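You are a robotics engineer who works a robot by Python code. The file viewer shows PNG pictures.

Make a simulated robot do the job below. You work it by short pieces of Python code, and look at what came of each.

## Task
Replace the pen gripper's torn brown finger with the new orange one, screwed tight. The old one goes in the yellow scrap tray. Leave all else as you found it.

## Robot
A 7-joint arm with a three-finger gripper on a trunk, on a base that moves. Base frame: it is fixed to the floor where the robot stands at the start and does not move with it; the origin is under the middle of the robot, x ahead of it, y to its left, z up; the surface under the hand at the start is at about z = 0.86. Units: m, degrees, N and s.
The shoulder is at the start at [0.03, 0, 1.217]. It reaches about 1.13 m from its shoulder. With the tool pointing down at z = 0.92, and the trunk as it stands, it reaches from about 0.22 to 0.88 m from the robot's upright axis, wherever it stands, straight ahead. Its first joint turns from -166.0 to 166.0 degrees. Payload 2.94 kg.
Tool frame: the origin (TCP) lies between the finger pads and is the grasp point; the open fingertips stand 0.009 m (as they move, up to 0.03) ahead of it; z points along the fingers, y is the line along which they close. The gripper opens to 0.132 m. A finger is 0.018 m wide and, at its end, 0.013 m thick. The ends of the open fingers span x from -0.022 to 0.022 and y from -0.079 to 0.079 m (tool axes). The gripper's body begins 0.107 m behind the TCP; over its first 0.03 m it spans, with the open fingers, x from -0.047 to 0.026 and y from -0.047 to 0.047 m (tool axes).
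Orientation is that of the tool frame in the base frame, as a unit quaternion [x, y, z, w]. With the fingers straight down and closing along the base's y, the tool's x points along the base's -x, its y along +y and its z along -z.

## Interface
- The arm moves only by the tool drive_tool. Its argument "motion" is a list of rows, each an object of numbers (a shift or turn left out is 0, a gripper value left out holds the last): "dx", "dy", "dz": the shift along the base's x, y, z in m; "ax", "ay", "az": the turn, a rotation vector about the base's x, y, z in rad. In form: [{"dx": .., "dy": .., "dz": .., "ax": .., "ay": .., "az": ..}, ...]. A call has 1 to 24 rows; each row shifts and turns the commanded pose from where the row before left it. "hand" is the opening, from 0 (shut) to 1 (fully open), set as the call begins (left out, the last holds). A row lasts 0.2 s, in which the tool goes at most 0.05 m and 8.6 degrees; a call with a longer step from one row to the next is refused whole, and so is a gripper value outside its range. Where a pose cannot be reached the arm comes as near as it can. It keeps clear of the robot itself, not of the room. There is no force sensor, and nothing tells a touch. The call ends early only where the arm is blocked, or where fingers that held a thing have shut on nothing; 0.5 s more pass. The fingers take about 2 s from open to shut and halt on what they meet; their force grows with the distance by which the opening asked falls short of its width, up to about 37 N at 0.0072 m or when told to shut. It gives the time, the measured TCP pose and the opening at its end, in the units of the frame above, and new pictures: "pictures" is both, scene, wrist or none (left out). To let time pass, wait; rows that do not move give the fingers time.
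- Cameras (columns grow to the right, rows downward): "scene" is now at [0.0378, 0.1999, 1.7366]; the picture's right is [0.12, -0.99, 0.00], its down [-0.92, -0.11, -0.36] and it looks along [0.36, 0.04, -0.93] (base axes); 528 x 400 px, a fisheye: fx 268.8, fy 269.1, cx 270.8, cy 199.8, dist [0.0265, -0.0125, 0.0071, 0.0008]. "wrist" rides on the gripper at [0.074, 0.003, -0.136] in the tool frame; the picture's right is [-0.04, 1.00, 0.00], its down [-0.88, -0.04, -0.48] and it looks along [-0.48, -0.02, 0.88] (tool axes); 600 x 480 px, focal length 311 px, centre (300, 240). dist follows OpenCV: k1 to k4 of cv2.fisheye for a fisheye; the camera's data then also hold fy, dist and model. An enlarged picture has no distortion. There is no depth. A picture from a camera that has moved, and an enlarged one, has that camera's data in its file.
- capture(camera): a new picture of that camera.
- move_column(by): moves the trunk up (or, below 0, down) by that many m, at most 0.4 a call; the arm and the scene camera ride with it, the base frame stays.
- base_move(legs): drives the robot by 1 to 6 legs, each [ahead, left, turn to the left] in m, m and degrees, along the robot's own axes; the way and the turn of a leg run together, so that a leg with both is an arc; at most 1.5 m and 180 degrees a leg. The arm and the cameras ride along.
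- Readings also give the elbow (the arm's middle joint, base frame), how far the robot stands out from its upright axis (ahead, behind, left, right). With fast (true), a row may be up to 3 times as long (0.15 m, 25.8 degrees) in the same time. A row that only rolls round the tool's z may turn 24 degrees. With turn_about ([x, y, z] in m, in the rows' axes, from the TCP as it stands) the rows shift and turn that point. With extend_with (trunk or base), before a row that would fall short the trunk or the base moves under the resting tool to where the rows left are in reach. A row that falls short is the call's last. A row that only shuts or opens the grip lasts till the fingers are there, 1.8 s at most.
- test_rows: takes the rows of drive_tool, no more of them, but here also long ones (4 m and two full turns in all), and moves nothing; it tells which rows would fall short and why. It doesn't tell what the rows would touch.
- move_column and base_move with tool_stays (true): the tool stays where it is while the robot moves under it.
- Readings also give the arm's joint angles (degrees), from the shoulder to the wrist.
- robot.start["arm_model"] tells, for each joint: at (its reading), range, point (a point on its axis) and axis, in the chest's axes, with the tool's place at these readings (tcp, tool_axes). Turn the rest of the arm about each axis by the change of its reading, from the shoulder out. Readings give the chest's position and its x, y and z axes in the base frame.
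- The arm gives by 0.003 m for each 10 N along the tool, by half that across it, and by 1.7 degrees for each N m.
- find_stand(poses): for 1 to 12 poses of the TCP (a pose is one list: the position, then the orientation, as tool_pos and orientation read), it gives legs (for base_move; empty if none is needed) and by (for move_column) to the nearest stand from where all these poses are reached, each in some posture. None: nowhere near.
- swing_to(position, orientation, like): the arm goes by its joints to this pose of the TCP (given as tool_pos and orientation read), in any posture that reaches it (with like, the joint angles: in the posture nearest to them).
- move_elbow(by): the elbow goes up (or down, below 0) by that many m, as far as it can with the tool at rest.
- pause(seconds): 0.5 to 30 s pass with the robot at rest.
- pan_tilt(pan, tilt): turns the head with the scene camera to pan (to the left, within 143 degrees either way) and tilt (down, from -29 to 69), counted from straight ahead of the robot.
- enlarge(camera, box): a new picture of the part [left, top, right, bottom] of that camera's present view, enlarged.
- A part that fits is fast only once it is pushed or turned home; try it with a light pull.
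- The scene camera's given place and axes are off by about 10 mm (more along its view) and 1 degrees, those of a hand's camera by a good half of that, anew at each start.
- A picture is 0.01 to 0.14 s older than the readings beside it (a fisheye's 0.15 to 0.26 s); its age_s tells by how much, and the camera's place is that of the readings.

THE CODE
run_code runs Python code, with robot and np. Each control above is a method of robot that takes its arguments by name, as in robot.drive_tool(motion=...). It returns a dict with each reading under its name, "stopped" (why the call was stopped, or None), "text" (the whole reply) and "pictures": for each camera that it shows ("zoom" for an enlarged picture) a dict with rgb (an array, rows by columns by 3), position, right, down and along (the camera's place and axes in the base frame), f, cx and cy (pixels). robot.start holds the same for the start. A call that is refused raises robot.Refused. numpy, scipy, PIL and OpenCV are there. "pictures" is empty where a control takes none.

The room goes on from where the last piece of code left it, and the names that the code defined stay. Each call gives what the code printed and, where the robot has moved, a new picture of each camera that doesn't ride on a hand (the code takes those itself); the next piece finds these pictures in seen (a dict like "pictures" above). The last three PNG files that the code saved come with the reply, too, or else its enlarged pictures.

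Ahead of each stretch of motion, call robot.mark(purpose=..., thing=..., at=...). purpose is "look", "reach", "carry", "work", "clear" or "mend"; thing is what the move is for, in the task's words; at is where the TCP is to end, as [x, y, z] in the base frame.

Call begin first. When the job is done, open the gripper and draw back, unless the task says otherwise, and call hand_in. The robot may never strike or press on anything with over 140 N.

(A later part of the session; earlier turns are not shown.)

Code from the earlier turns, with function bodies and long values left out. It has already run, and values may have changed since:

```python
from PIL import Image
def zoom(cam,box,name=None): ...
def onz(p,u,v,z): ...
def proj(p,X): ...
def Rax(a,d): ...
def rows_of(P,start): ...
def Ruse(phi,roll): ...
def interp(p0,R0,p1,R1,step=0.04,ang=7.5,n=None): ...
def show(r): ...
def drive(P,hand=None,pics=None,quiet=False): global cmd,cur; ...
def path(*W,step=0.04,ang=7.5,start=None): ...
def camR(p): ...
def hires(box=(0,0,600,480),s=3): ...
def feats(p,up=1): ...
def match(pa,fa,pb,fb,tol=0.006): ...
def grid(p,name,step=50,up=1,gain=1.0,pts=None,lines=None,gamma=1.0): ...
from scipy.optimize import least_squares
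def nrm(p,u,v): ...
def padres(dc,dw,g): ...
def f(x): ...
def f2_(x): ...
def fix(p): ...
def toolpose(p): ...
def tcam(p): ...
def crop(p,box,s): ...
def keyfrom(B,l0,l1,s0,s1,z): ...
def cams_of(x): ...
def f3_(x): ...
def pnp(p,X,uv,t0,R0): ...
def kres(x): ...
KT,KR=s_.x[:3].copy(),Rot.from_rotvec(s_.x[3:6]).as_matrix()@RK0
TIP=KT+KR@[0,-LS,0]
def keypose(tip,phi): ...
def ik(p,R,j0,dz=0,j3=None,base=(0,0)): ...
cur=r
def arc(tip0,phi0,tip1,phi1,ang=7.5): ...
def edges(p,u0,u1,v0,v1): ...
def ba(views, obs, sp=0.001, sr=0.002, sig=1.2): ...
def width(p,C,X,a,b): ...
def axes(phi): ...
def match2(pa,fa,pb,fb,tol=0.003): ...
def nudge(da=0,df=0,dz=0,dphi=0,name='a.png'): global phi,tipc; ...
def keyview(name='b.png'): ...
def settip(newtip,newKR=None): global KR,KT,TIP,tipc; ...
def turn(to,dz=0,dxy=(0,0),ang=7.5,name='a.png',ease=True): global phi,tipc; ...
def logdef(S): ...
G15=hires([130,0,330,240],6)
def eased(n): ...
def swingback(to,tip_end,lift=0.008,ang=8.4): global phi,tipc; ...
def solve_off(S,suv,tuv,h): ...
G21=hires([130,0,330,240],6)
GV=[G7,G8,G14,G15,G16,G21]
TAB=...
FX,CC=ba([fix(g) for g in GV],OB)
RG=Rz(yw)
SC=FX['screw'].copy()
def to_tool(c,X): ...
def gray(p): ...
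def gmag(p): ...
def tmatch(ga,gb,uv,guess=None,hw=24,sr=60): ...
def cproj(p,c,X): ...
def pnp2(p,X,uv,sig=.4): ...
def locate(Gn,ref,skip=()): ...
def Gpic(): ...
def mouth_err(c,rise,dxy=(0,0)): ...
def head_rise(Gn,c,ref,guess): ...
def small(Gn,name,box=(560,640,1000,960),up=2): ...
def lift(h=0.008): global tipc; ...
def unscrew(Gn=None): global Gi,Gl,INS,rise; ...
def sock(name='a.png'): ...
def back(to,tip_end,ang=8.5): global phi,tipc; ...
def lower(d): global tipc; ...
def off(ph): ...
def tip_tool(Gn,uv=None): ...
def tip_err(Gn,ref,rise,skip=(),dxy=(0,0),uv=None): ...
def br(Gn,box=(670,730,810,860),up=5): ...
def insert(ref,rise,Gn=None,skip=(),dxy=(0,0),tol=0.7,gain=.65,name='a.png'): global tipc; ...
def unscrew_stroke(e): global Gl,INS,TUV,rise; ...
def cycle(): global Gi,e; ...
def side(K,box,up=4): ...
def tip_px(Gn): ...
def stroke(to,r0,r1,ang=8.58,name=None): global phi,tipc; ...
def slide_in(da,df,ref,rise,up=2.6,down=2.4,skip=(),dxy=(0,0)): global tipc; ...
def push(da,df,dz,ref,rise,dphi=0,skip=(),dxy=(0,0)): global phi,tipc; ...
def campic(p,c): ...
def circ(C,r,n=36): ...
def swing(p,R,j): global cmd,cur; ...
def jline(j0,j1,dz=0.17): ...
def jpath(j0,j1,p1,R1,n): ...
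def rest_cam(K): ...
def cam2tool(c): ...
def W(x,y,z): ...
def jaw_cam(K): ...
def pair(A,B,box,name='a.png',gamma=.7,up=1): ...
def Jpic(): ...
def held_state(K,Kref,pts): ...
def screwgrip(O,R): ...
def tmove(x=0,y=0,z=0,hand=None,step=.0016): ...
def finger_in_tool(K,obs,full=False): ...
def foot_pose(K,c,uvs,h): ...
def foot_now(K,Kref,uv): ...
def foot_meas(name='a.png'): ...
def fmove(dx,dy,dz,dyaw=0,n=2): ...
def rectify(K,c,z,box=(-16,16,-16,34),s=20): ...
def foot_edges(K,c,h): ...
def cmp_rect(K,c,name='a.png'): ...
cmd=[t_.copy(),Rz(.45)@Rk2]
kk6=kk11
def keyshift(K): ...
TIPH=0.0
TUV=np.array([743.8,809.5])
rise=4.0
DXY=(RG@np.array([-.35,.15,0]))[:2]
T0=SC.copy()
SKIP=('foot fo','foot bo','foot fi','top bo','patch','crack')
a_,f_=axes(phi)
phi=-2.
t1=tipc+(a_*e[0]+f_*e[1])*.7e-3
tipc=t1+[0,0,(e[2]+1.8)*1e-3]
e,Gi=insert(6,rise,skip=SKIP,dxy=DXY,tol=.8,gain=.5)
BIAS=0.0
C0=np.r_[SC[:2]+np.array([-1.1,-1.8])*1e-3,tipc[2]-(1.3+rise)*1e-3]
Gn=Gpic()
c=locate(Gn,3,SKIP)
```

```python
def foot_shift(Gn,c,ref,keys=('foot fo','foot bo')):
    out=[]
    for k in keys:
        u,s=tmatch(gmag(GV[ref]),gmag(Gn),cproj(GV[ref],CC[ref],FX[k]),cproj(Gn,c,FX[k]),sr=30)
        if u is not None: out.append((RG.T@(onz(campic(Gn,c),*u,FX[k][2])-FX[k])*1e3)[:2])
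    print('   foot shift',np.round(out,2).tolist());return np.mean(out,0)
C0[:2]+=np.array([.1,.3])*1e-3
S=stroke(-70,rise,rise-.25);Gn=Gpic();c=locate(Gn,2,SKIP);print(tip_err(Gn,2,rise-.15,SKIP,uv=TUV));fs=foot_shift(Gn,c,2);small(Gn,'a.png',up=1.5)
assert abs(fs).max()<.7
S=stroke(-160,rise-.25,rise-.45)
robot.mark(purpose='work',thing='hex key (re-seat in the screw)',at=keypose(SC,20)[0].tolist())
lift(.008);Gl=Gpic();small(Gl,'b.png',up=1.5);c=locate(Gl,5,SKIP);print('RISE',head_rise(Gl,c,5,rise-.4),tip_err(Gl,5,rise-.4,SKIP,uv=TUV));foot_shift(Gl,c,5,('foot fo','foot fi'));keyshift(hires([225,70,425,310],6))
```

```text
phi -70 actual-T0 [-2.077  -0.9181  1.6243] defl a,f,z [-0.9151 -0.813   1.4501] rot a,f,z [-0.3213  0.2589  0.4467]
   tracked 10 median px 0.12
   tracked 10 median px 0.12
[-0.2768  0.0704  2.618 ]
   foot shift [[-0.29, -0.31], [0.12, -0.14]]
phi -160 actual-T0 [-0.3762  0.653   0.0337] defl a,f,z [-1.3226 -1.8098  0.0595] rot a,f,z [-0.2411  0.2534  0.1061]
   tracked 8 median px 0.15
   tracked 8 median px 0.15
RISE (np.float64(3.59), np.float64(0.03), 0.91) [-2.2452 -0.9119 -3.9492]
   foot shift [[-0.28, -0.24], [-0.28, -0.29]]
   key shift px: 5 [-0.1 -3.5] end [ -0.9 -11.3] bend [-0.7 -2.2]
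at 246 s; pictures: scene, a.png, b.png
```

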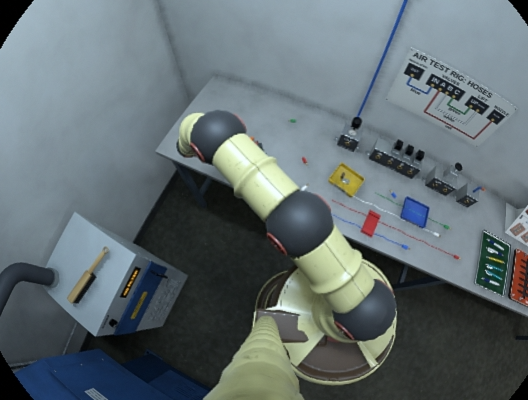

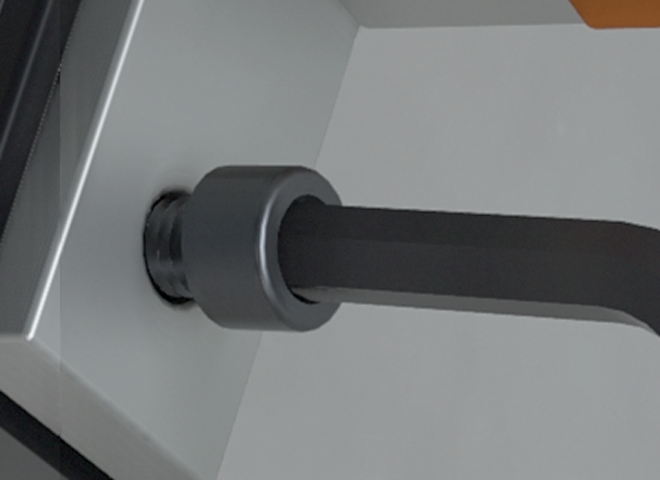

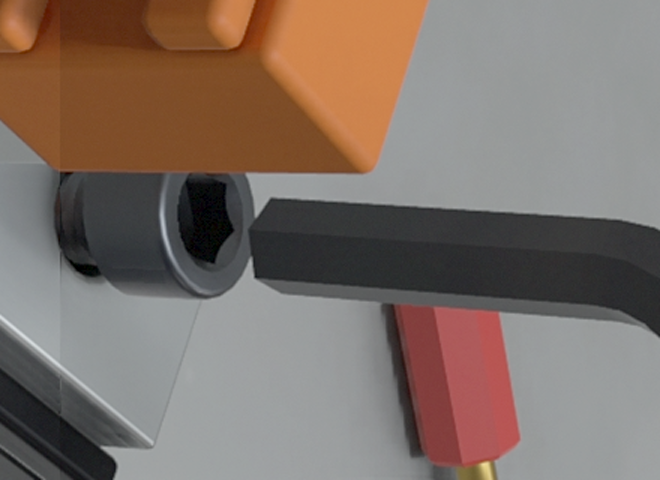

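```python
rise=3.6
def tip_px(Gn):
    g=np.log(gray(Gn)+8);v0=int(TUV[1]-44)
    d=np.diff(g[v0:v0+24,790:804].mean(1));vt=v0+d.argmin()+1.0
    d=np.diff(g[v0+3:v0+32,880:894].mean(1));vt2=v0+3+d.argmin()+1.0;vt-=(vt2-vt)*55/90
    vm=int(vt+36);prof=g[vm-8:vm+8,716:750].mean(0);d=abs(np.diff(prof));pk=[i for i in range(1,len(d)-1) if d[i]>=d[i-1] and d[i]>d[i+1] and d[i]>.06]
    return np.array([716+pk[-1]+1+16.5 if pk else TUV[0],vt+31.8])
print(tip_px(Gl));TUV=tip_px(Gl)
PHT=[-160,-115,-70,-26,20];OFT=np.array([(1.3,1.7,0),(.6,1.2,-.7),(-.4,.5,-1.0),(-.3,0,-.1),(0,0,0)])
def off(ph): return np.array([np.interp(ph,PHT,OFT[:,i]) for i in range(3)])*1e-3
def insert(ref,rise,Gn=None,skip=(),dxy=(0,0),tol=0.8,gain=.65,name='a.png'):
    global tipc
    for it in range(4):
        e=tip_err(Gn or Gpic(),ref,rise,skip,dxy,TUV);Gn=None;print('to go',e,'cmd',(tipc-T0)*1e3);assert abs(e[:2]).max()<5 and -10<e[2]<1.0
        a_,f_=axes(phi);t1=tipc+(a_*e[0]+f_*e[1])*1e-3*gain
        if np.hypot(e[0],e[1])<tol: break
        tipc=t1+[0,0,(e[2]+1.2)*1e-3*.8];drive([keypose(tipc,phi)]*2,quiet=True)
    else: raise RuntimeError('not centred')
    t2=t1+[0,0,(e[2]-2.6)*1e-3]
    tipc=t2;drive([keypose(t1+(t2-t1)*k,phi) for k in(.2,.55,1)],quiet=True)
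    Gi=Gpic();e=tip_err(Gi,ref,rise,skip,dxy,TUV);print('in',e,'cmd',(tipc-T0)*1e3);small(Gi,name,up=1.5);return e,Gi
PH0=20.;PH1=-162.
def in_stroke(e):
    global rise,Gl,TUV,hexang
    C0[2]=tipc[2]-(np.clip(4.1-e[2],0,1.5)+rise)*1e-3;C0[:2]+=.4*(tipc-C0-off(phi))[:2]
    robot.mark(purpose='work',thing='screw of the new finger (screw in)',at=keypose(SC,PH1)[0].tolist())
    stroke(PH1,rise,rise-.5);robot.mark(purpose='work',thing='hex key (re-seat in the screw)',at=keypose(SC,PH0)[0].tolist())
    lift(.008);Gl=Gpic();small(Gl,'b.png',up=1.5);c=locate(Gl,5,SKIP);h=head_rise(Gl,c,5,rise-.5);u=tip_px(Gl)
    if np.linalg.norm(u-TUV)<9: TUV=u
    print('RISE',h,'tip',u,'lifted off by',tip_err(Gl,5,rise-.5,SKIP,uv=TUV));keyshift(hires([225,70,425,310],6))
    ok=h[0] is not None and abs(h[0]-rise+.5)<.2 and abs(h[1])<.2 and h[2]>.5
    if ok: rise-=.5
    return ok
def cycle_in():
    global Gi,e
    back(PH0,C0+off(PH0)+[0,0,rise*1e-3+.008]);lower(2.0)
    e,Gi=insert(4,rise,skip=SKIP)
    if e[2]<1.5: return False
    return in_stroke(e)
ims=rectify(Gl,c,3.2,(-6,6,-6,6),50);Image.fromarray(np.clip(255*(ims/120.)**.5,0,255).astype(np.uint8)).save('b.png')
```

```text
[744.5    804.7444]
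at 246 s; pictures: b.png
```

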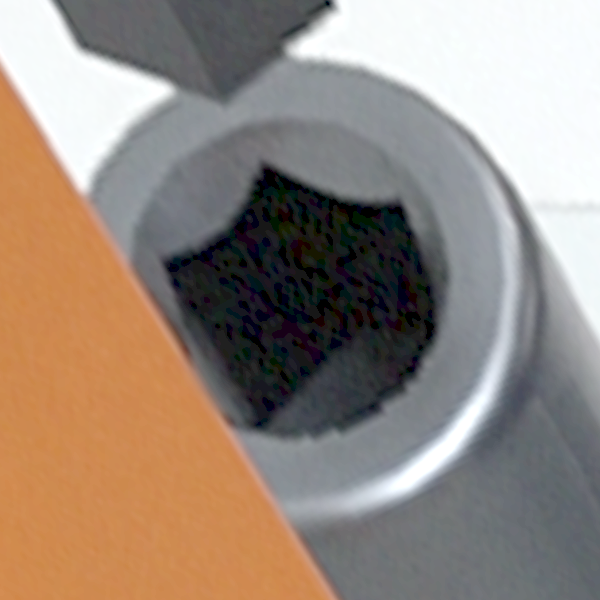

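```python
def clearance(ph,rise):
    p,R=keypose(SC+[0,0,(rise-4.2)*1e-3],ph);pts=[]
    for x in np.linspace(-22,22,45):
        for y in np.linspace(2.5,15.5,14): pts.append((x,y,29.5))
    for x in np.linspace(-9,9,10):
        for y in np.linspace(-15.5,-2.5,8): pts.append((x,y,29.5))
    X=((np.array(pts)*1e-3)@R.T+p-SC)@RG*1e3;lo,hi=np.array([-10.2,21.2,12]),np.array([10.2,35,33.2]);d=np.maximum(lo-X,X-hi)
    return round(float(np.where((d>0).any(1),np.linalg.norm(np.maximum(d,0),axis=1),d.max(1)).min()),1)
for r_ in(3.6,3,1.5,0): print(r_,[(ph,clearance(ph,r_)) for ph in(22.5,15,10,5,0)])
print(robot.test_rows(motion=rows_of([keypose(SC,f_) for f_ in(-170,-178,-183)],cmd))['text'],cur['joint angles'])
```

```text
3.6 [(22.5, -1.3), (15, 0.3), (10, 2.0), (5, 3.8), (0, 5.8)]
3 [(22.5, -1.6), (15, 0.0), (10, 1.8), (5, 3.7), (0, 5.6)]
1.5 [(22.5, -1.9), (15, -0.2), (10, 1.5), (5, 3.3), (0, 5.2)]
0 [(22.5, -2.3), (15, -0.5), (10, 1.0), (5, 2.9), (0, 4.8)]
every row is in reach [-48.8, 66.3, 9.9, 69.9, 126.8, -78.8, 60.6]
at 246 s; pictures: scene
```

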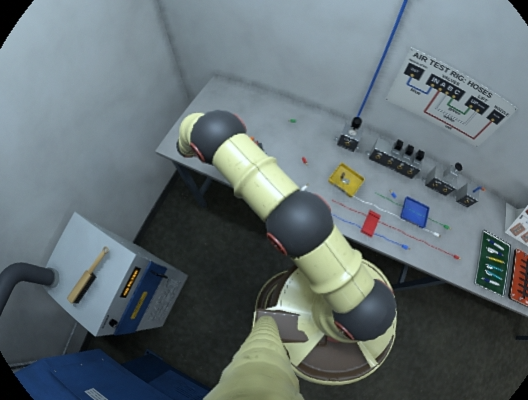

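```python
PH0,PH1=4.,-178.5
PHT=[-180,-160,-115,-70,-26,20];OFT=np.array([(1.5,1.8,.2),(1.3,1.7,0),(.6,1.2,-.7),(-.4,.5,-1.0),(-.3,0,-.1),(0,0,0)])
back(-37.5,C0+off(-37.5)+[0,0,rise*1e-3+.008]);lower(2.0)
Gn=Gpic();c=locate(Gn,3,SKIP);print(tip_px(Gn),tip_err(Gn,3,rise,SKIP,uv=TUV))
def overlay(Gn,c,rise,name='a.png'):
    q=crop(campic(Gn,c),(520,690,900,930),3);grid(q,name,gamma=.5,lines=[circ(SC+[0,0,rise*1e-3],.00325),circ(SC+[0,0,rise*1e-3-.006],.00495)[9:30]])
overlay(Gn,c,rise)
```

```text
tracked 4 median px 0.03
   tracked 4 median px 0.03
[739.5    804.7444] [-0.3446 -6.6525  4.7162]
at 251 s; pictures: scene, a.png
```

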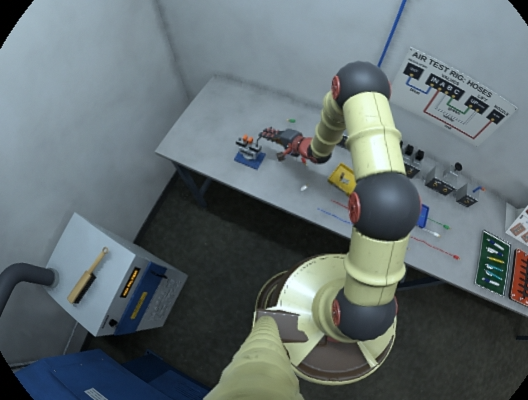

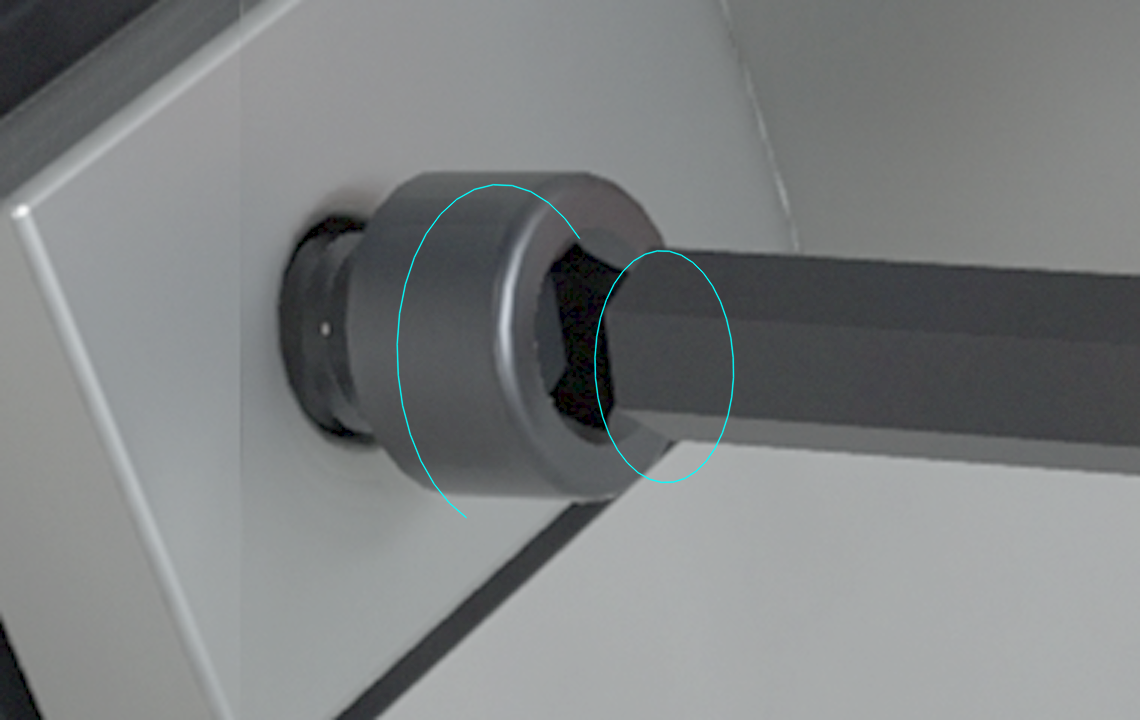

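```python
q=fix(Gn);q['rgb']=Gn['rgb'][:1200];grid(q,'a.png',gamma=.7)
print({k:proj(fix(Gn),FX[k]).round(0).tolist() for k in('jaw fi','jaw fo','jaw bo','lab to','lab bo','lab ti','jaw2 fi','bolt br','nfoot fo','nfoot bo','foot2 fi')})
```

```text
{'jaw fi': [616.0, 546.0], 'jaw fo': [336.0, 739.0], 'jaw bo': [453.0, 987.0], 'lab to': [319.0, 567.0], 'lab bo': [218.0, 573.0], 'lab ti': [643.0, 372.0], 'jaw2 fi': [698.0, 488.0], 'bolt br': [81.0, 1079.0], 'nfoot fo': [534.0, 765.0], 'nfoot bo': [611.0, 957.0], 'foot2 fi': [874.0, 503.0]}
at 251 s; pictures: a.png
```

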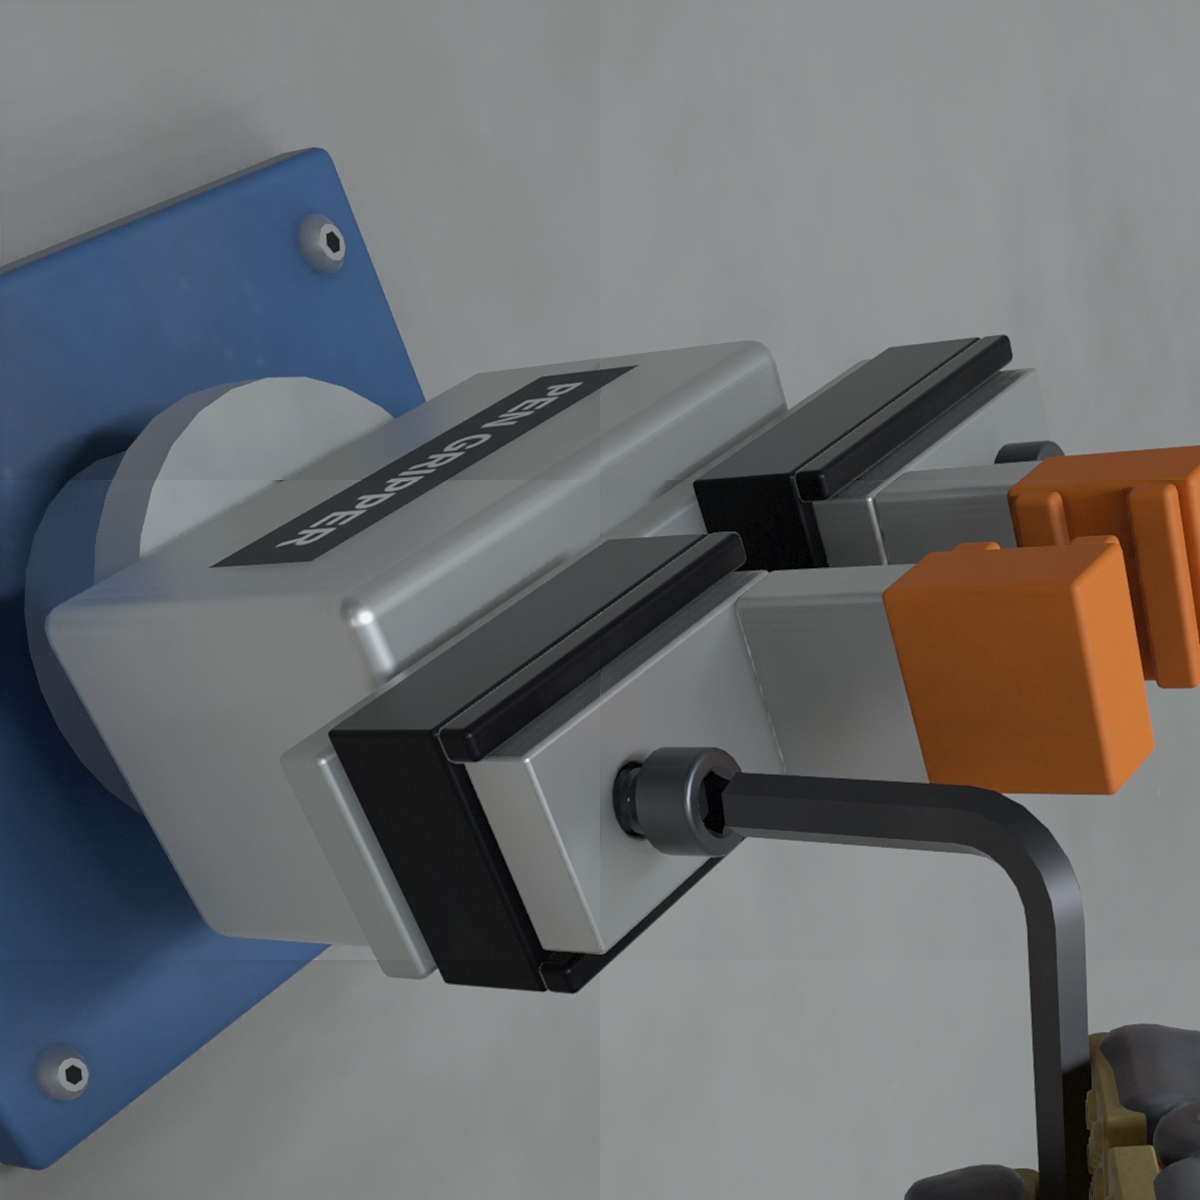

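```python
FX['bolt fl']=W(-34.8,89.2,-109.5)
def addref(Gn,uv):
    c,e_=pnp2(Gn,[FX[k] for k in uv],list(uv.values()),sig=1.0);print(e_,[(cproj(Gn,c,FX[k])-u).round(1).tolist() for k,u in uv.items()])
    GV.append(Gn);CC.append(c)
    for k,u in uv.items(): TAB.setdefault(k,{})[len(GV)-1]=u
    return len(GV)-1
ref=addref(Gn,{'jaw fi':(610,539),'jaw fo':(329,733),'jaw bo':(446,983),'lab to':(311,561),'lab bo':(210,567),'lab ti':(638,365),'jaw2 fi':(694,482),'bolt br':(73,1075),'bolt fl':(333,242),'nfoot fo':(527,760),'nfoot bo':(604,954),'foot2 fi':(870,497)})
TUV=tip_px(Gn);print(ref,TUV)
def in_stroke(e):
    global rise,Gl,TUV
    C0[2]=tipc[2]-off(phi)[2]-(np.clip(4.1-e[2],0,1.5)+rise)*1e-3;C0[:2]+=.4*(tipc-C0-off(phi))[:2]
    dr=(phi-PH1-2.5)/360
    robot.mark(purpose='work',thing='screw of the new finger (screw in)',at=keypose(SC,PH1)[0].tolist())
    stroke(PH1,rise,rise-dr);rise-=dr;robot.mark(purpose='work',thing='hex key (re-seat in the screw)',at=keypose(SC,PH0)[0].tolist())
    lift(.008);print(cur['joint angles']);Gl=Gpic();small(Gl,'b.png',box=(400,500,1200,1100),up=1)
def eased(n):
    w=np.ones(n);w[0]=w[-1]=.4;w[1]=w[-2]=.8;return np.cumsum(w)/w.sum()
def stroke(to,r0,r1,ang=8.56,name=None):
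    global tipc,phi
    d0=tipc-(C0+off(phi)+[0,0,r0*1e-3]);n=int(np.ceil(abs(to-phi)/ang+1.6));P=[keypose(tipc-d0*[0,0,.6],phi)]
    for k in eased(n):
        ph=phi+(to-phi)*k;b=max(0,1-abs(ph-phi)/30);bz=.4*max(0,1-abs(ph-phi)/8);m=min(1,abs(ph-phi)/25,abs(to-ph)/25)
        t=C0+off(ph)+m*BIAS*axes(ph)[1]+[0,0,(r0+(r1-r0)*k)*1e-3]+d0*[b,b,bz];P.append(keypose(t,ph))
    drive(P,quiet=True);tipc,phi=t,to;S=sock(name);logdef(S);return S
e,Gi=insert(ref,rise,Gn,skip=SKIP)
if e[2]>1.5:
    in_stroke(e);keyshift(hires([225,70,425,310],6));print(rise)
```

```text
0.3370536108534936 [[0.8, 0.9], [-0.9, 0.1], [-0.0, 0.3], [0.7, -0.7], [-0.2, -0.6], [0.0, 0.1], [-0.7, 0.2], [0.3, 0.6], [0.2, -4.3], [-0.3, -0.1], [0.9, -1.3], [-0.3, 0.1]]
7 [739.5    804.7444]
   tracked 12 median px 0.0
to go [-0.0659  0.4875 -2.4249] cmd [-1.3261 -1.3693  5.689 ]
   tracked 12 median px 0.12
in [ 0.1436 -0.2194  1.6601] cmd [-1.1672 -1.0919  0.6641]
phi -178.5 actual-T0 [-0.646  1.339 -0.78 ] defl a,f,z [ 1.1697 -0.9665 -0.0796] rot a,f,z [-0.0295 -0.1144 -0.2817]
[-46.1, 77.9, 4.6, 50.7, 139.3, -95.3, 58.4]
   key shift px: 5 [-0.3 -6.9] end [ -1.3 -17.3] bend [-1.9 -5.1]
3.2152777777777777
at 257 s; pictures: scene, a.png, b.png
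```

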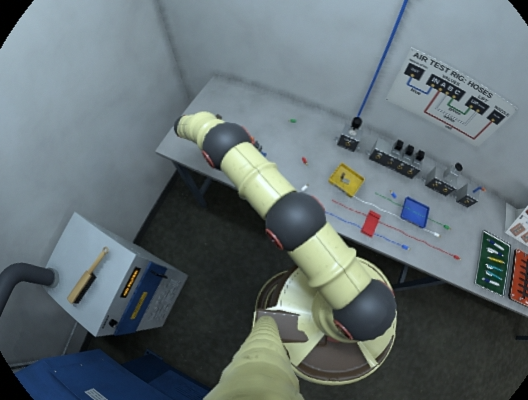

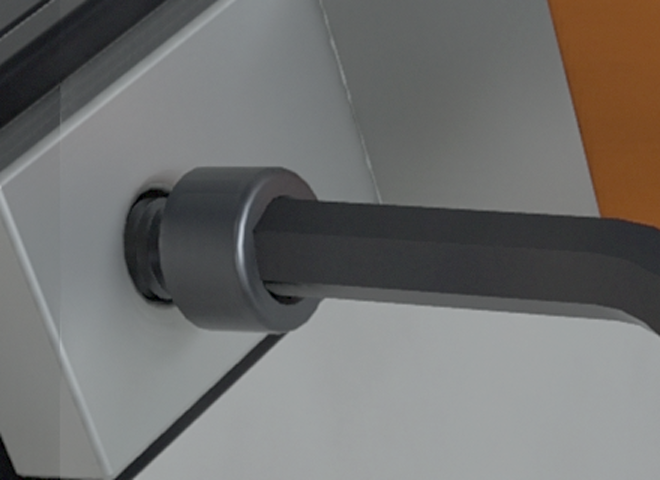

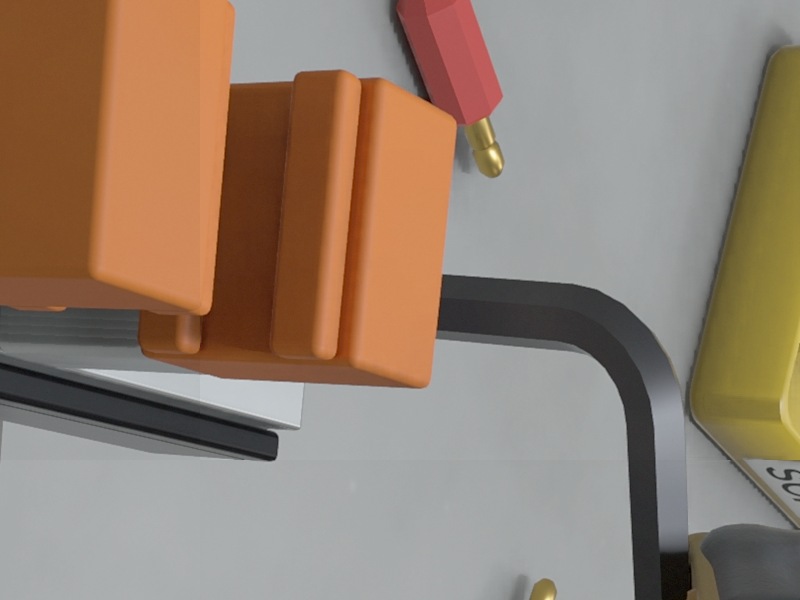

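```python
def key_state():
    d=keyshift(hires([225,70,425,310],6));b=-np.array([d[2][1],d[0][1],d[1][1]]);x,z,r_=np.linalg.solve([[12.3,2.06,2.06],[9.4,4.2,0],[7.5,5.4,-5.4]],b);print('   key x,z,r',round(x,2),round(z,2),round(r_,2));return x,z,r_
HREF=(GV[6],CC[6],SC+RG@np.array([-.43,.1,4.0])*1e-3)
def head_rise2(Gn,c,guess):
    Gr,cr,M=HREF;tw=(cr[0]-SC)*[1,1,0];tw/=np.linalg.norm(tw);tn=(c[0]-SC)*[1,1,0];tn/=np.linalg.norm(tn);sd=np.cross([0,0,1],tn)
    X=lambda h,s=0: SC+tn*.0035+sd*s*1e-3+[0,0,h*1e-3]
    u,s=tmatch(gmag(Gr),gmag(Gn),cproj(Gr,cr,M+tw*.0035-[0,0,.0015]),cproj(Gn,c,X(guess-1.5)),hw=34,sr=30)
    if u is None: return None,None,0
    o=least_squares(lambda x: cproj(Gn,c,X(x[0]-1.5,x[1]))-u,[guess,0]);return round(o.x[0],2),round(o.x[1],2),round(s,2)
def hover_in():
    global Gn,c,TUV,TIPH
    x,z,r_=key_state();TIPH=-.3*(z+r_)+TIPH0
    back(PH0,C0+off(PH0)+[0,0,rise*1e-3+.0085]);lower(2.0)
    Gn=Gpic();c=locate(Gn,REF,SKIP);u=tip_px(Gn)
    if np.linalg.norm(u-TUV)<12: TUV=u
    h=head_rise2(Gn,c,rise);print('RISE',h,'expected',round(rise,2),'tip',u,'TIPH',round(TIPH,2));overlay(Gn,c,rise,'c.png');return h
TIPH0=0.;REF=6
h=hover_in();print(tip_err(Gn,6,rise,SKIP,uv=TUV))
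```

```text
key shift px: 5 [-0.3 -6.9] end [ -1.4 -17.3] bend [-1.9 -5.1]
   key x,z,r 0.83 -0.22 -2.27
   tracked 5 median px 0.16
RISE (np.float64(3.33), np.float64(-0.1), 0.76) expected 3.22 tip [739.5    800.1333] TIPH 0.74
   tracked 5 median px 0.16
[ 1.953   2.0072 -3.3568]
at 263 s; pictures: scene, c.png
```

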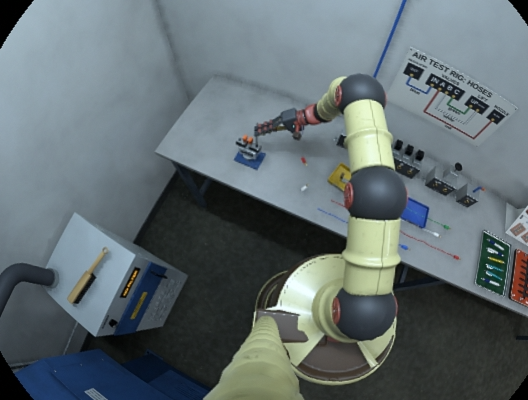

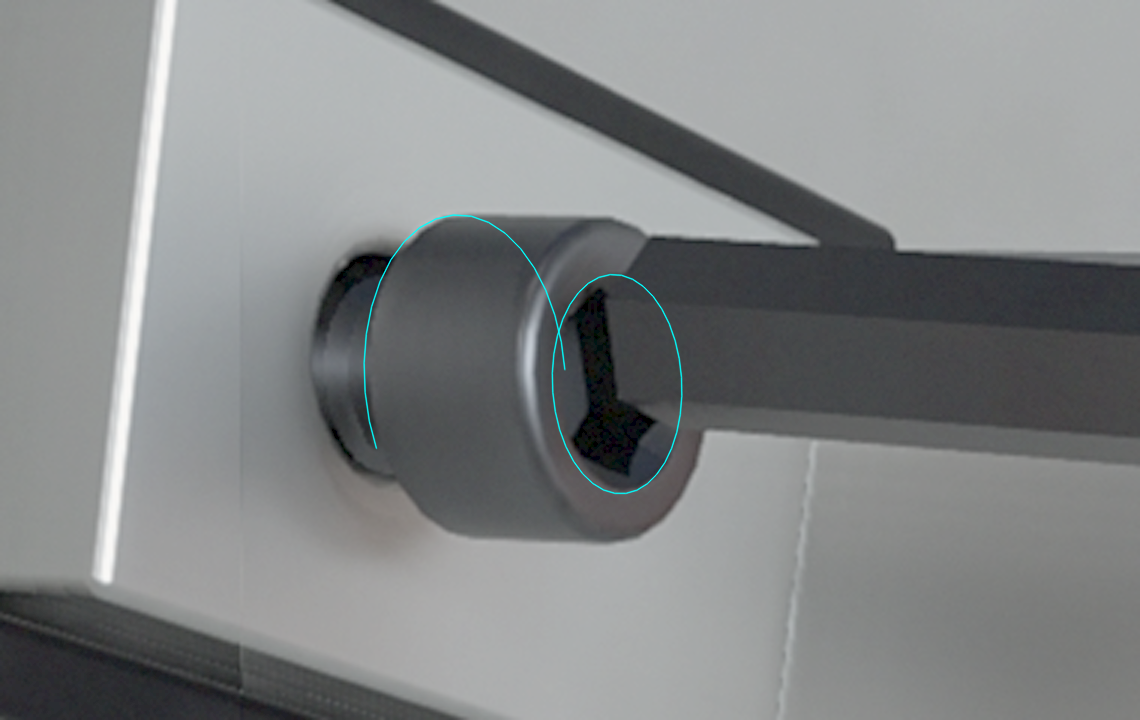

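```python
DT=np.zeros(3)
def off(ph):
    a_,f_=axes(ph);return np.array([np.interp(ph,PHT,OFT[:,i]) for i in range(3)])*1e-3-DT[0]*a_+DT[2]*f_
def upd_dt():
    global DT
    DT=KR.T@(tip_tool(G21,TUV)-TIP)-np.array([.13,0,-.91])*1e-3;print('   tip shift in hand',DT*1e3)
upd_dt();rise=3.25
e,Gi=insert(6,rise,Gn,skip=SKIP,gain=.75)
if e[2]>1.5:
    in_stroke(e);h=hover_in();upd_dt();print(tip_err(Gn,6,rise,SKIP,uv=TUV))
```

```text
tip shift in hand [-1.0339  0.7442  1.4501]
   tracked 5 median px 0.16
to go [ 1.9529  2.0071 -3.322 ] cmd [-1.0408 -1.389   5.5798]
   tracked 5 median px 0.2
to go [-0.1766  0.1442 -1.1825] cmd [0.3153 0.2148 3.8822]
   tracked 5 median px 0.18
in [-0.012   1.0381  0.2764] cmd [0.1757 0.3135 0.0997]
at 265 s; pictures: scene, a.png
```

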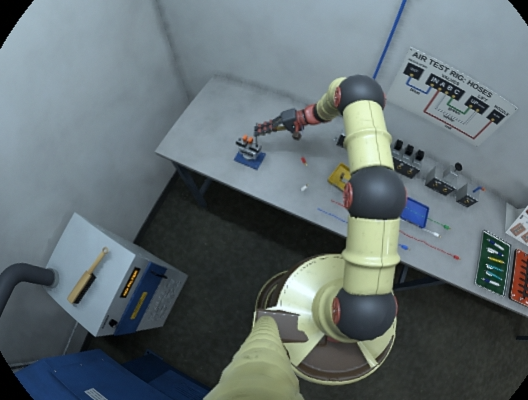

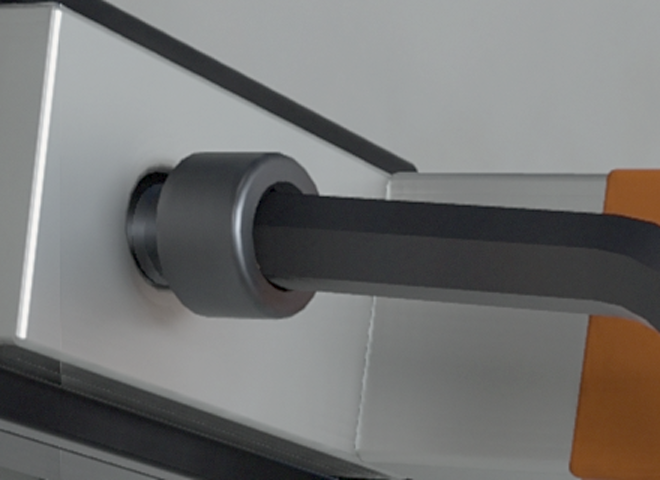

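```python
ims=np.clip(255*(rectify(Gn,c,rise-.4,(-6.5,6.5,-6.5,6.5),50)/120.)**.5,0,255).astype(np.uint8)
Image.fromarray(np.hstack([ims[:650],br(Gi)])).save('a.png')
```

```text
at 265 s; pictures: a.png
```

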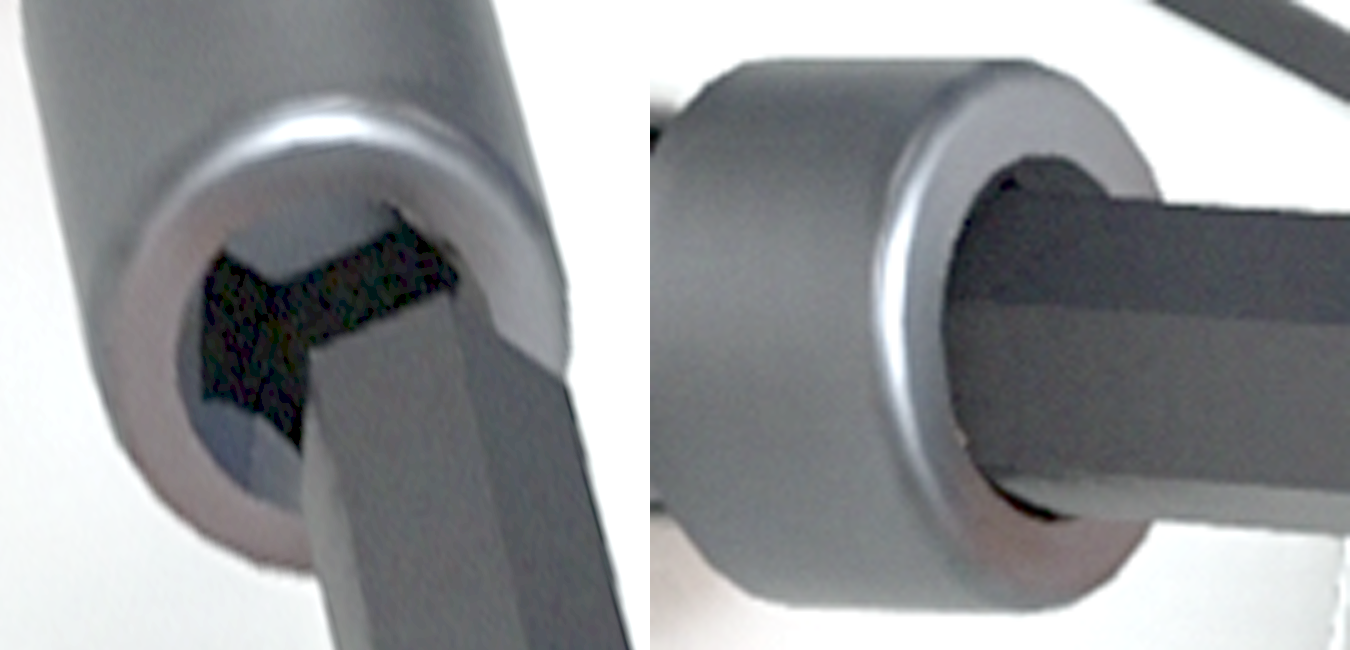

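```python
TIPH0=-.6;TIPH=.14;upd_dt()
e,Gi=push(-.4,-.8,-.2,6,rise,dphi=1.0,skip=SKIP)
if e[2]>1.5:
    in_stroke(e);h=hover_in();upd_dt();print(tip_err(Gn,6,rise,SKIP,uv=TUV))
```

```text
tip shift in hand [-0.9175  0.14    0.6669]
   tracked 5 median px 0.18
in [-0.1463 -0.6762  3.0021] cmd [-0.1675 -0.5125 -0.1003]
phi -178.5 actual-T0 [-1.4376  0.1333 -2.106 ] defl a,f,z [ 1.0808 -0.396  -0.6226] rot a,f,z [ 0.1764 -0.2877  0.3599]
[-46.2, 77.5, 5.6, 50.1, 139.2, -95.4, 58.5]
   key shift px: 5 [-16.5 -15.6] end [ -2.1 -28.8] bend [-3.1 -8.8]
   key x,z,r 0.75 2.02 -2.26
   tracked 5 median px 0.13
RISE (np.float64(2.87), np.float64(-0.18), 0.82) expected 2.75 tip [739.5    794.5222] TIPH -0.53
   tip shift in hand [-1.2719 -0.5295 -0.2938]
   tracked 5 median px 0.13
[ 0.5291  0.1965 -2.7111]
at 279 s; pictures: scene, a.png, b.png, c.png
```

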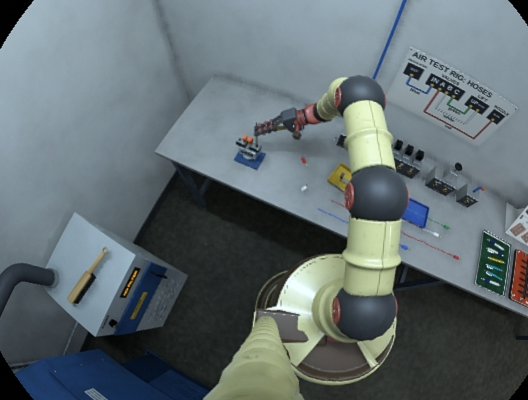

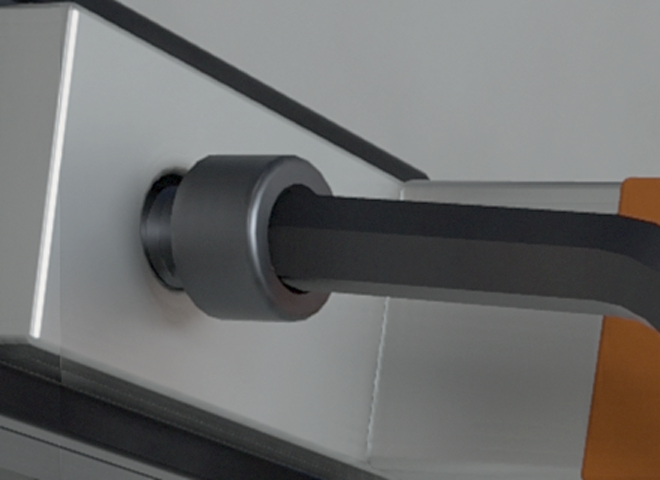

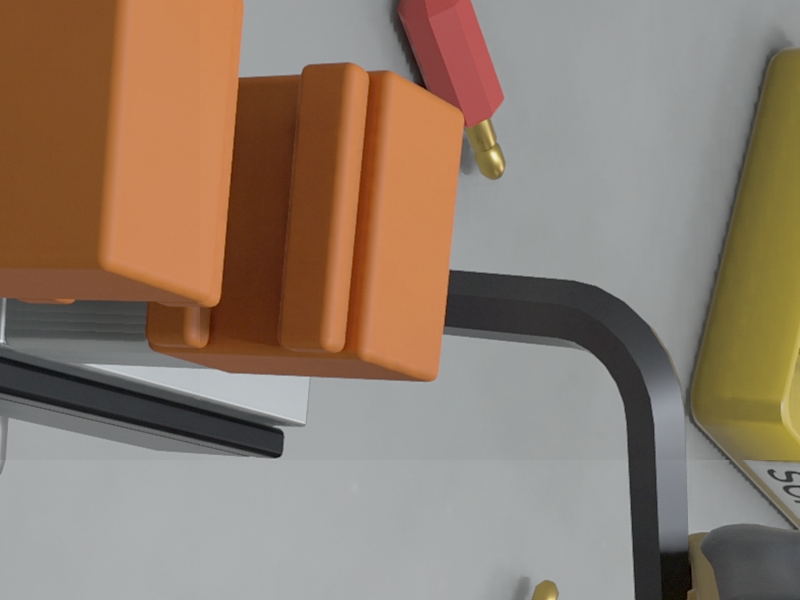

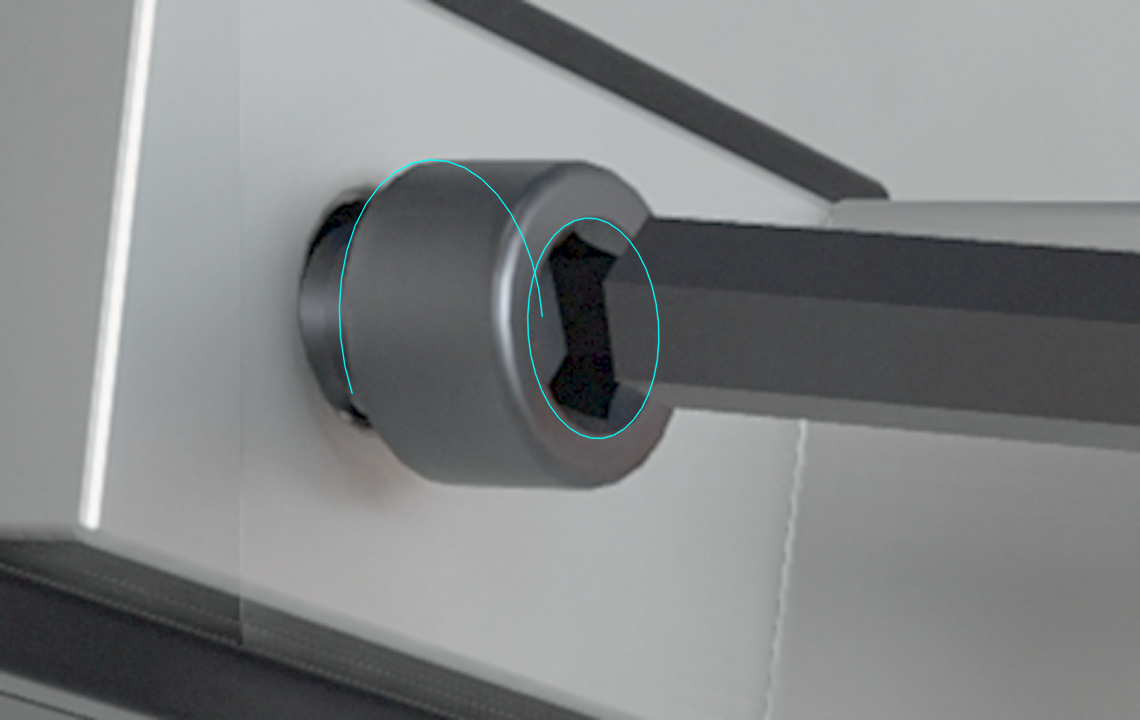

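```python
K=hires([225,70,425,310],6);keyshift(K)
Image.fromarray(np.vstack([np.hstack([side(k,b) for b in((130,330,230,430),(440,840,540,940),(465,1230,565,1330))]) for k in(kk6,K)])).save('a.png')
def sub_edge(g,fixed,lo,hi,axis,sign):
    pr=(g[lo:hi,fixed-4:fixed+4].mean(1) if axis==0 else g[fixed-4:fixed+4,lo:hi].mean(0));d=np.diff(pr)*sign;i=d.argmax();j=np.arange(max(i-2,0),min(i+3,len(d)));w=np.maximum(d[j],0);return lo+1+(w*j).sum()/w.sum()
for k in(kk6,K):
    g=gray(k);print([(round(sub_edge(g,u,335,375,0,-1),2),round(sub_edge(g,u,405,445,0,1),2)) for u in(200,260,320,380)],[(round(sub_edge(g,v,445,470,1,-1),2),round(sub_edge(g,v,505,525,1,1),2)) for v in(520,580)])
sc=zoom('scene',[238,112,282,156]);q=dict(sc);q['rgb']=sc['rgb'][150:430,120:400];grid(q,'b.png',up=3,gamma=.7)
```

```text
key shift px: 5 [ -0.2 -14.3] end [ -2.2 -30.7] bend [-1.7 -9.2]
[(np.float64(359.58), np.float64(423.91)), (np.float64(362.31), np.float64(427.72)), (np.float64(364.72), np.float64(431.59)), (np.float64(367.45), np.float64(435.33))] [(np.float64(449.82), np.float64(514.77)), (np.float64(460.14), np.float64(516.78))]
[(np.float64(344.35), np.float64(408.36)), (np.float64(337.05), np.float64(414.14)), (np.float64(337.11), np.float64(419.81)), (np.float64(357.69), np.float64(416.75))] [(np.float64(457.97), np.float64(523.17)), (np.float64(460.73), np.float64(508.0))]
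at 279 s; pictures: a.png, b.png
```

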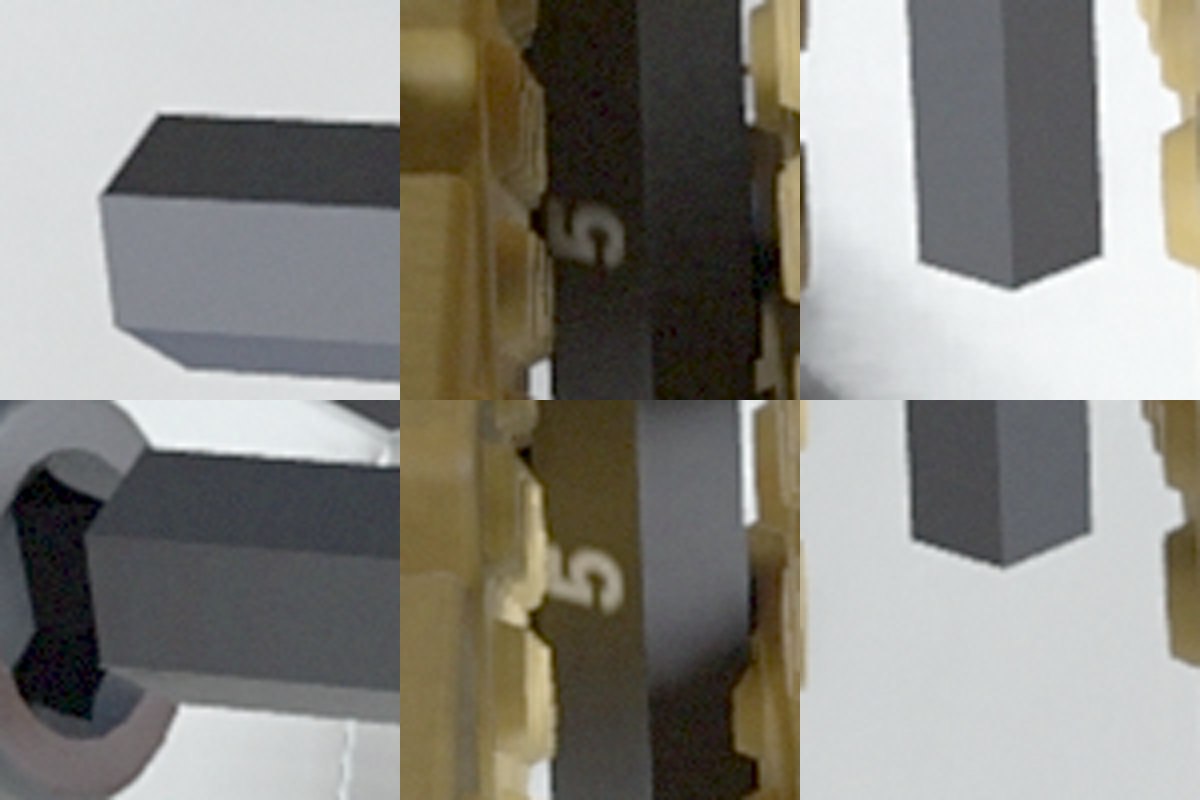

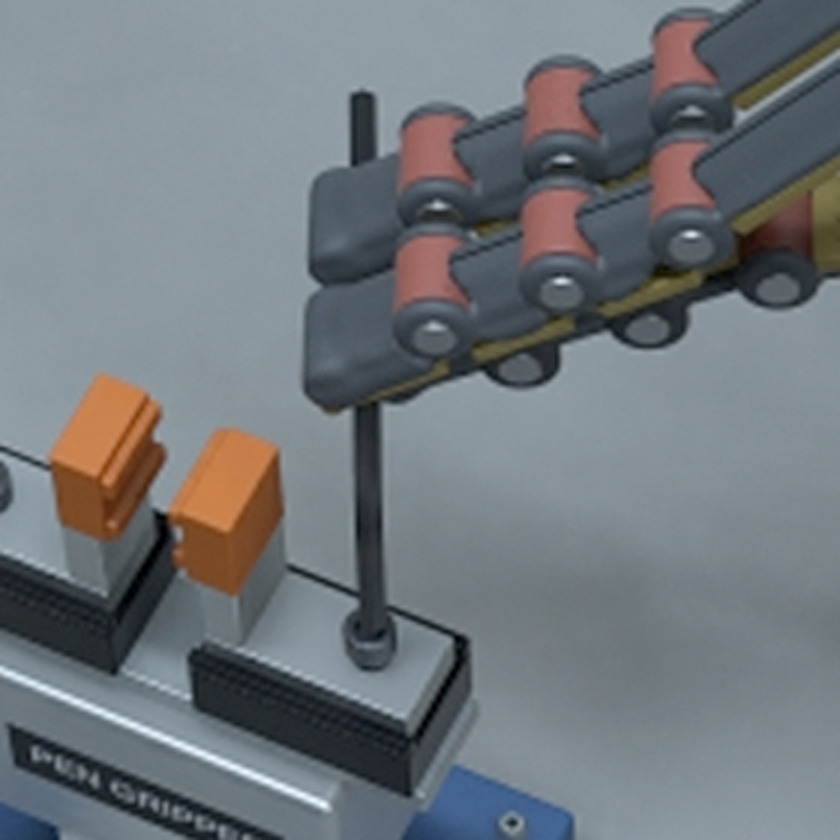

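```python
ABIAS=-.002;BIAS=.0005;DEPTH=3.7
def stroke(to,r0,r1,ang=8.56,name=None):
    global tipc,phi
    d0=tipc-(C0+off(phi)+[0,0,r0*1e-3]);n=int(np.ceil(abs(to-phi)/ang+1.6));P=[keypose(tipc-d0*[0,0,.6],phi)]
    for k in eased(n):
        ph=phi+(to-phi)*k;b=max(0,1-abs(ph-phi)/30);bz=.4*max(0,1-abs(ph-phi)/8);m=min(1,abs(ph-phi)/18,abs(to-ph)/18);a_,f_=axes(ph)
        t=C0+off(ph)+m*(BIAS*f_+ABIAS*a_)+[0,0,(r0+(r1-r0)*k)*1e-3]+d0*[b,b,bz];P.append(keypose(t,ph))
    drive(P,quiet=True);tipc,phi=t,to;S=sock(name);logdef(S);return S
def in_stroke(e):
    global rise
    C0[2]=tipc[2]-off(phi)[2]-(np.clip(DEPTH-e[2],0,1.1)+rise)*1e-3;C0[:2]+=.4*(tipc-C0-off(phi))[:2]
    robot.mark(purpose='work',thing='screw of the new finger (screw in)',at=keypose(SC,PH1)[0].tolist())
    stroke(PH1,rise,rise-.5);rise-=.5;robot.mark(purpose='work',thing='hex key (re-seat in the screw)',at=keypose(SC,PH0)[0].tolist())
    lift(.008)
def hover_in():
    global Gn,c,TUV,TIPH
    back(PH0,C0+off(PH0)+[0,0,rise*1e-3+.008]);lower(2.0)
    x,z,r_=key_state();TIPH=-.25*(z+r_)+TIPH0
    Gn=Gpic();c=locate(Gn,REF,SKIP);u=tip_px(Gn)
    if np.linalg.norm(u-TUV)<12: TUV=u
    h=head_rise2(Gn,c,rise);print('RISE',h,'expected',round(rise,2),'tip',u,'TIPH',round(TIPH,2));q=crop(campic(Gn,c),(560,700,860,900),2);grid(q,'c.png',gamma=.5,lines=[circ(SC+[0,0,rise*1e-3],.00325)]);upd_dt();return h
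TIPH0=-.4;TIPH=0.03;upd_dt()
e,Gi=insert(6,rise,Gn,skip=SKIP,gain=.7)
if e[2]>1.5:
    in_stroke(e);h=hover_in();print(tip_err(Gn,6,rise,SKIP,uv=TUV))
```

```text
tip shift in hand [-1.3773  0.03    0.4319]
   tracked 5 median px 0.13
to go [ 0.6345  0.9221 -3.2706] cmd [-0.1677 -0.6069  4.7968]
   tracked 5 median px 0.17
to go [-0.5656 -1.1666  0.0901] cmd [0.2303 0.068  3.1404]
   tracked 5 median px 0.15
to go [ 0.1635  0.2278 -0.7823] cmd [-0.1077 -0.7742  4.1725]
   tracked 5 median px 0.15
in [0.7686 0.3046 1.0765] cmd [-0.0046 -0.6072  0.7902]
at 281 s; pictures: scene, a.png
```

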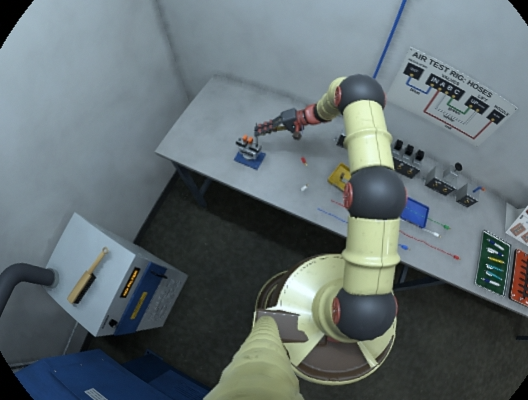

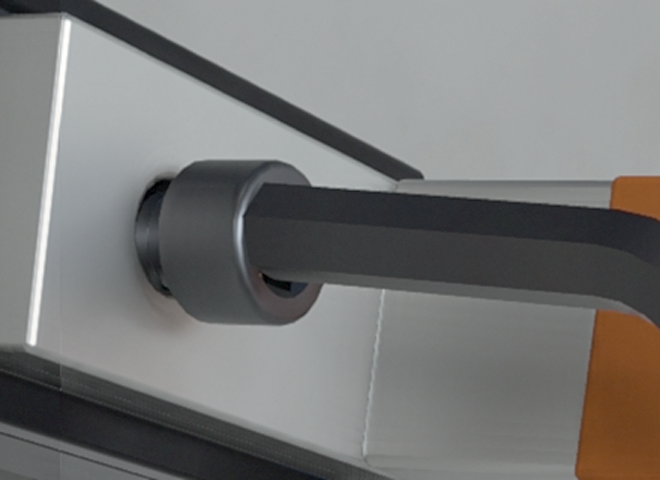

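```python
TIPH=1.0;TIPH0=.55;upd_dt();e=tip_err(Gi,6,rise,SKIP,uv=TUV);print(e)
robot.mark(purpose='mend',thing='hex key (re-seat in the screw)',at=keypose(tipc,phi)[0].tolist())
e,Gi=slide_in(.55,1.1,6,rise,up=2.6,down=2.7,skip=SKIP)
if e[2]>1.5:
    in_stroke(e);h=hover_in();print(tip_err(Gn,6,rise,SKIP,uv=TUV))
```

```text
tip shift in hand [-1.56    1.      1.6901]
   tracked 5 median px 0.15
[0.9512 1.5628 0.1065]
   tracked 5 median px 0.25
in [0.4189 0.8782 0.3678] cmd [0.4673 0.5285 0.6902]
at 282 s; pictures: scene, a.png
```

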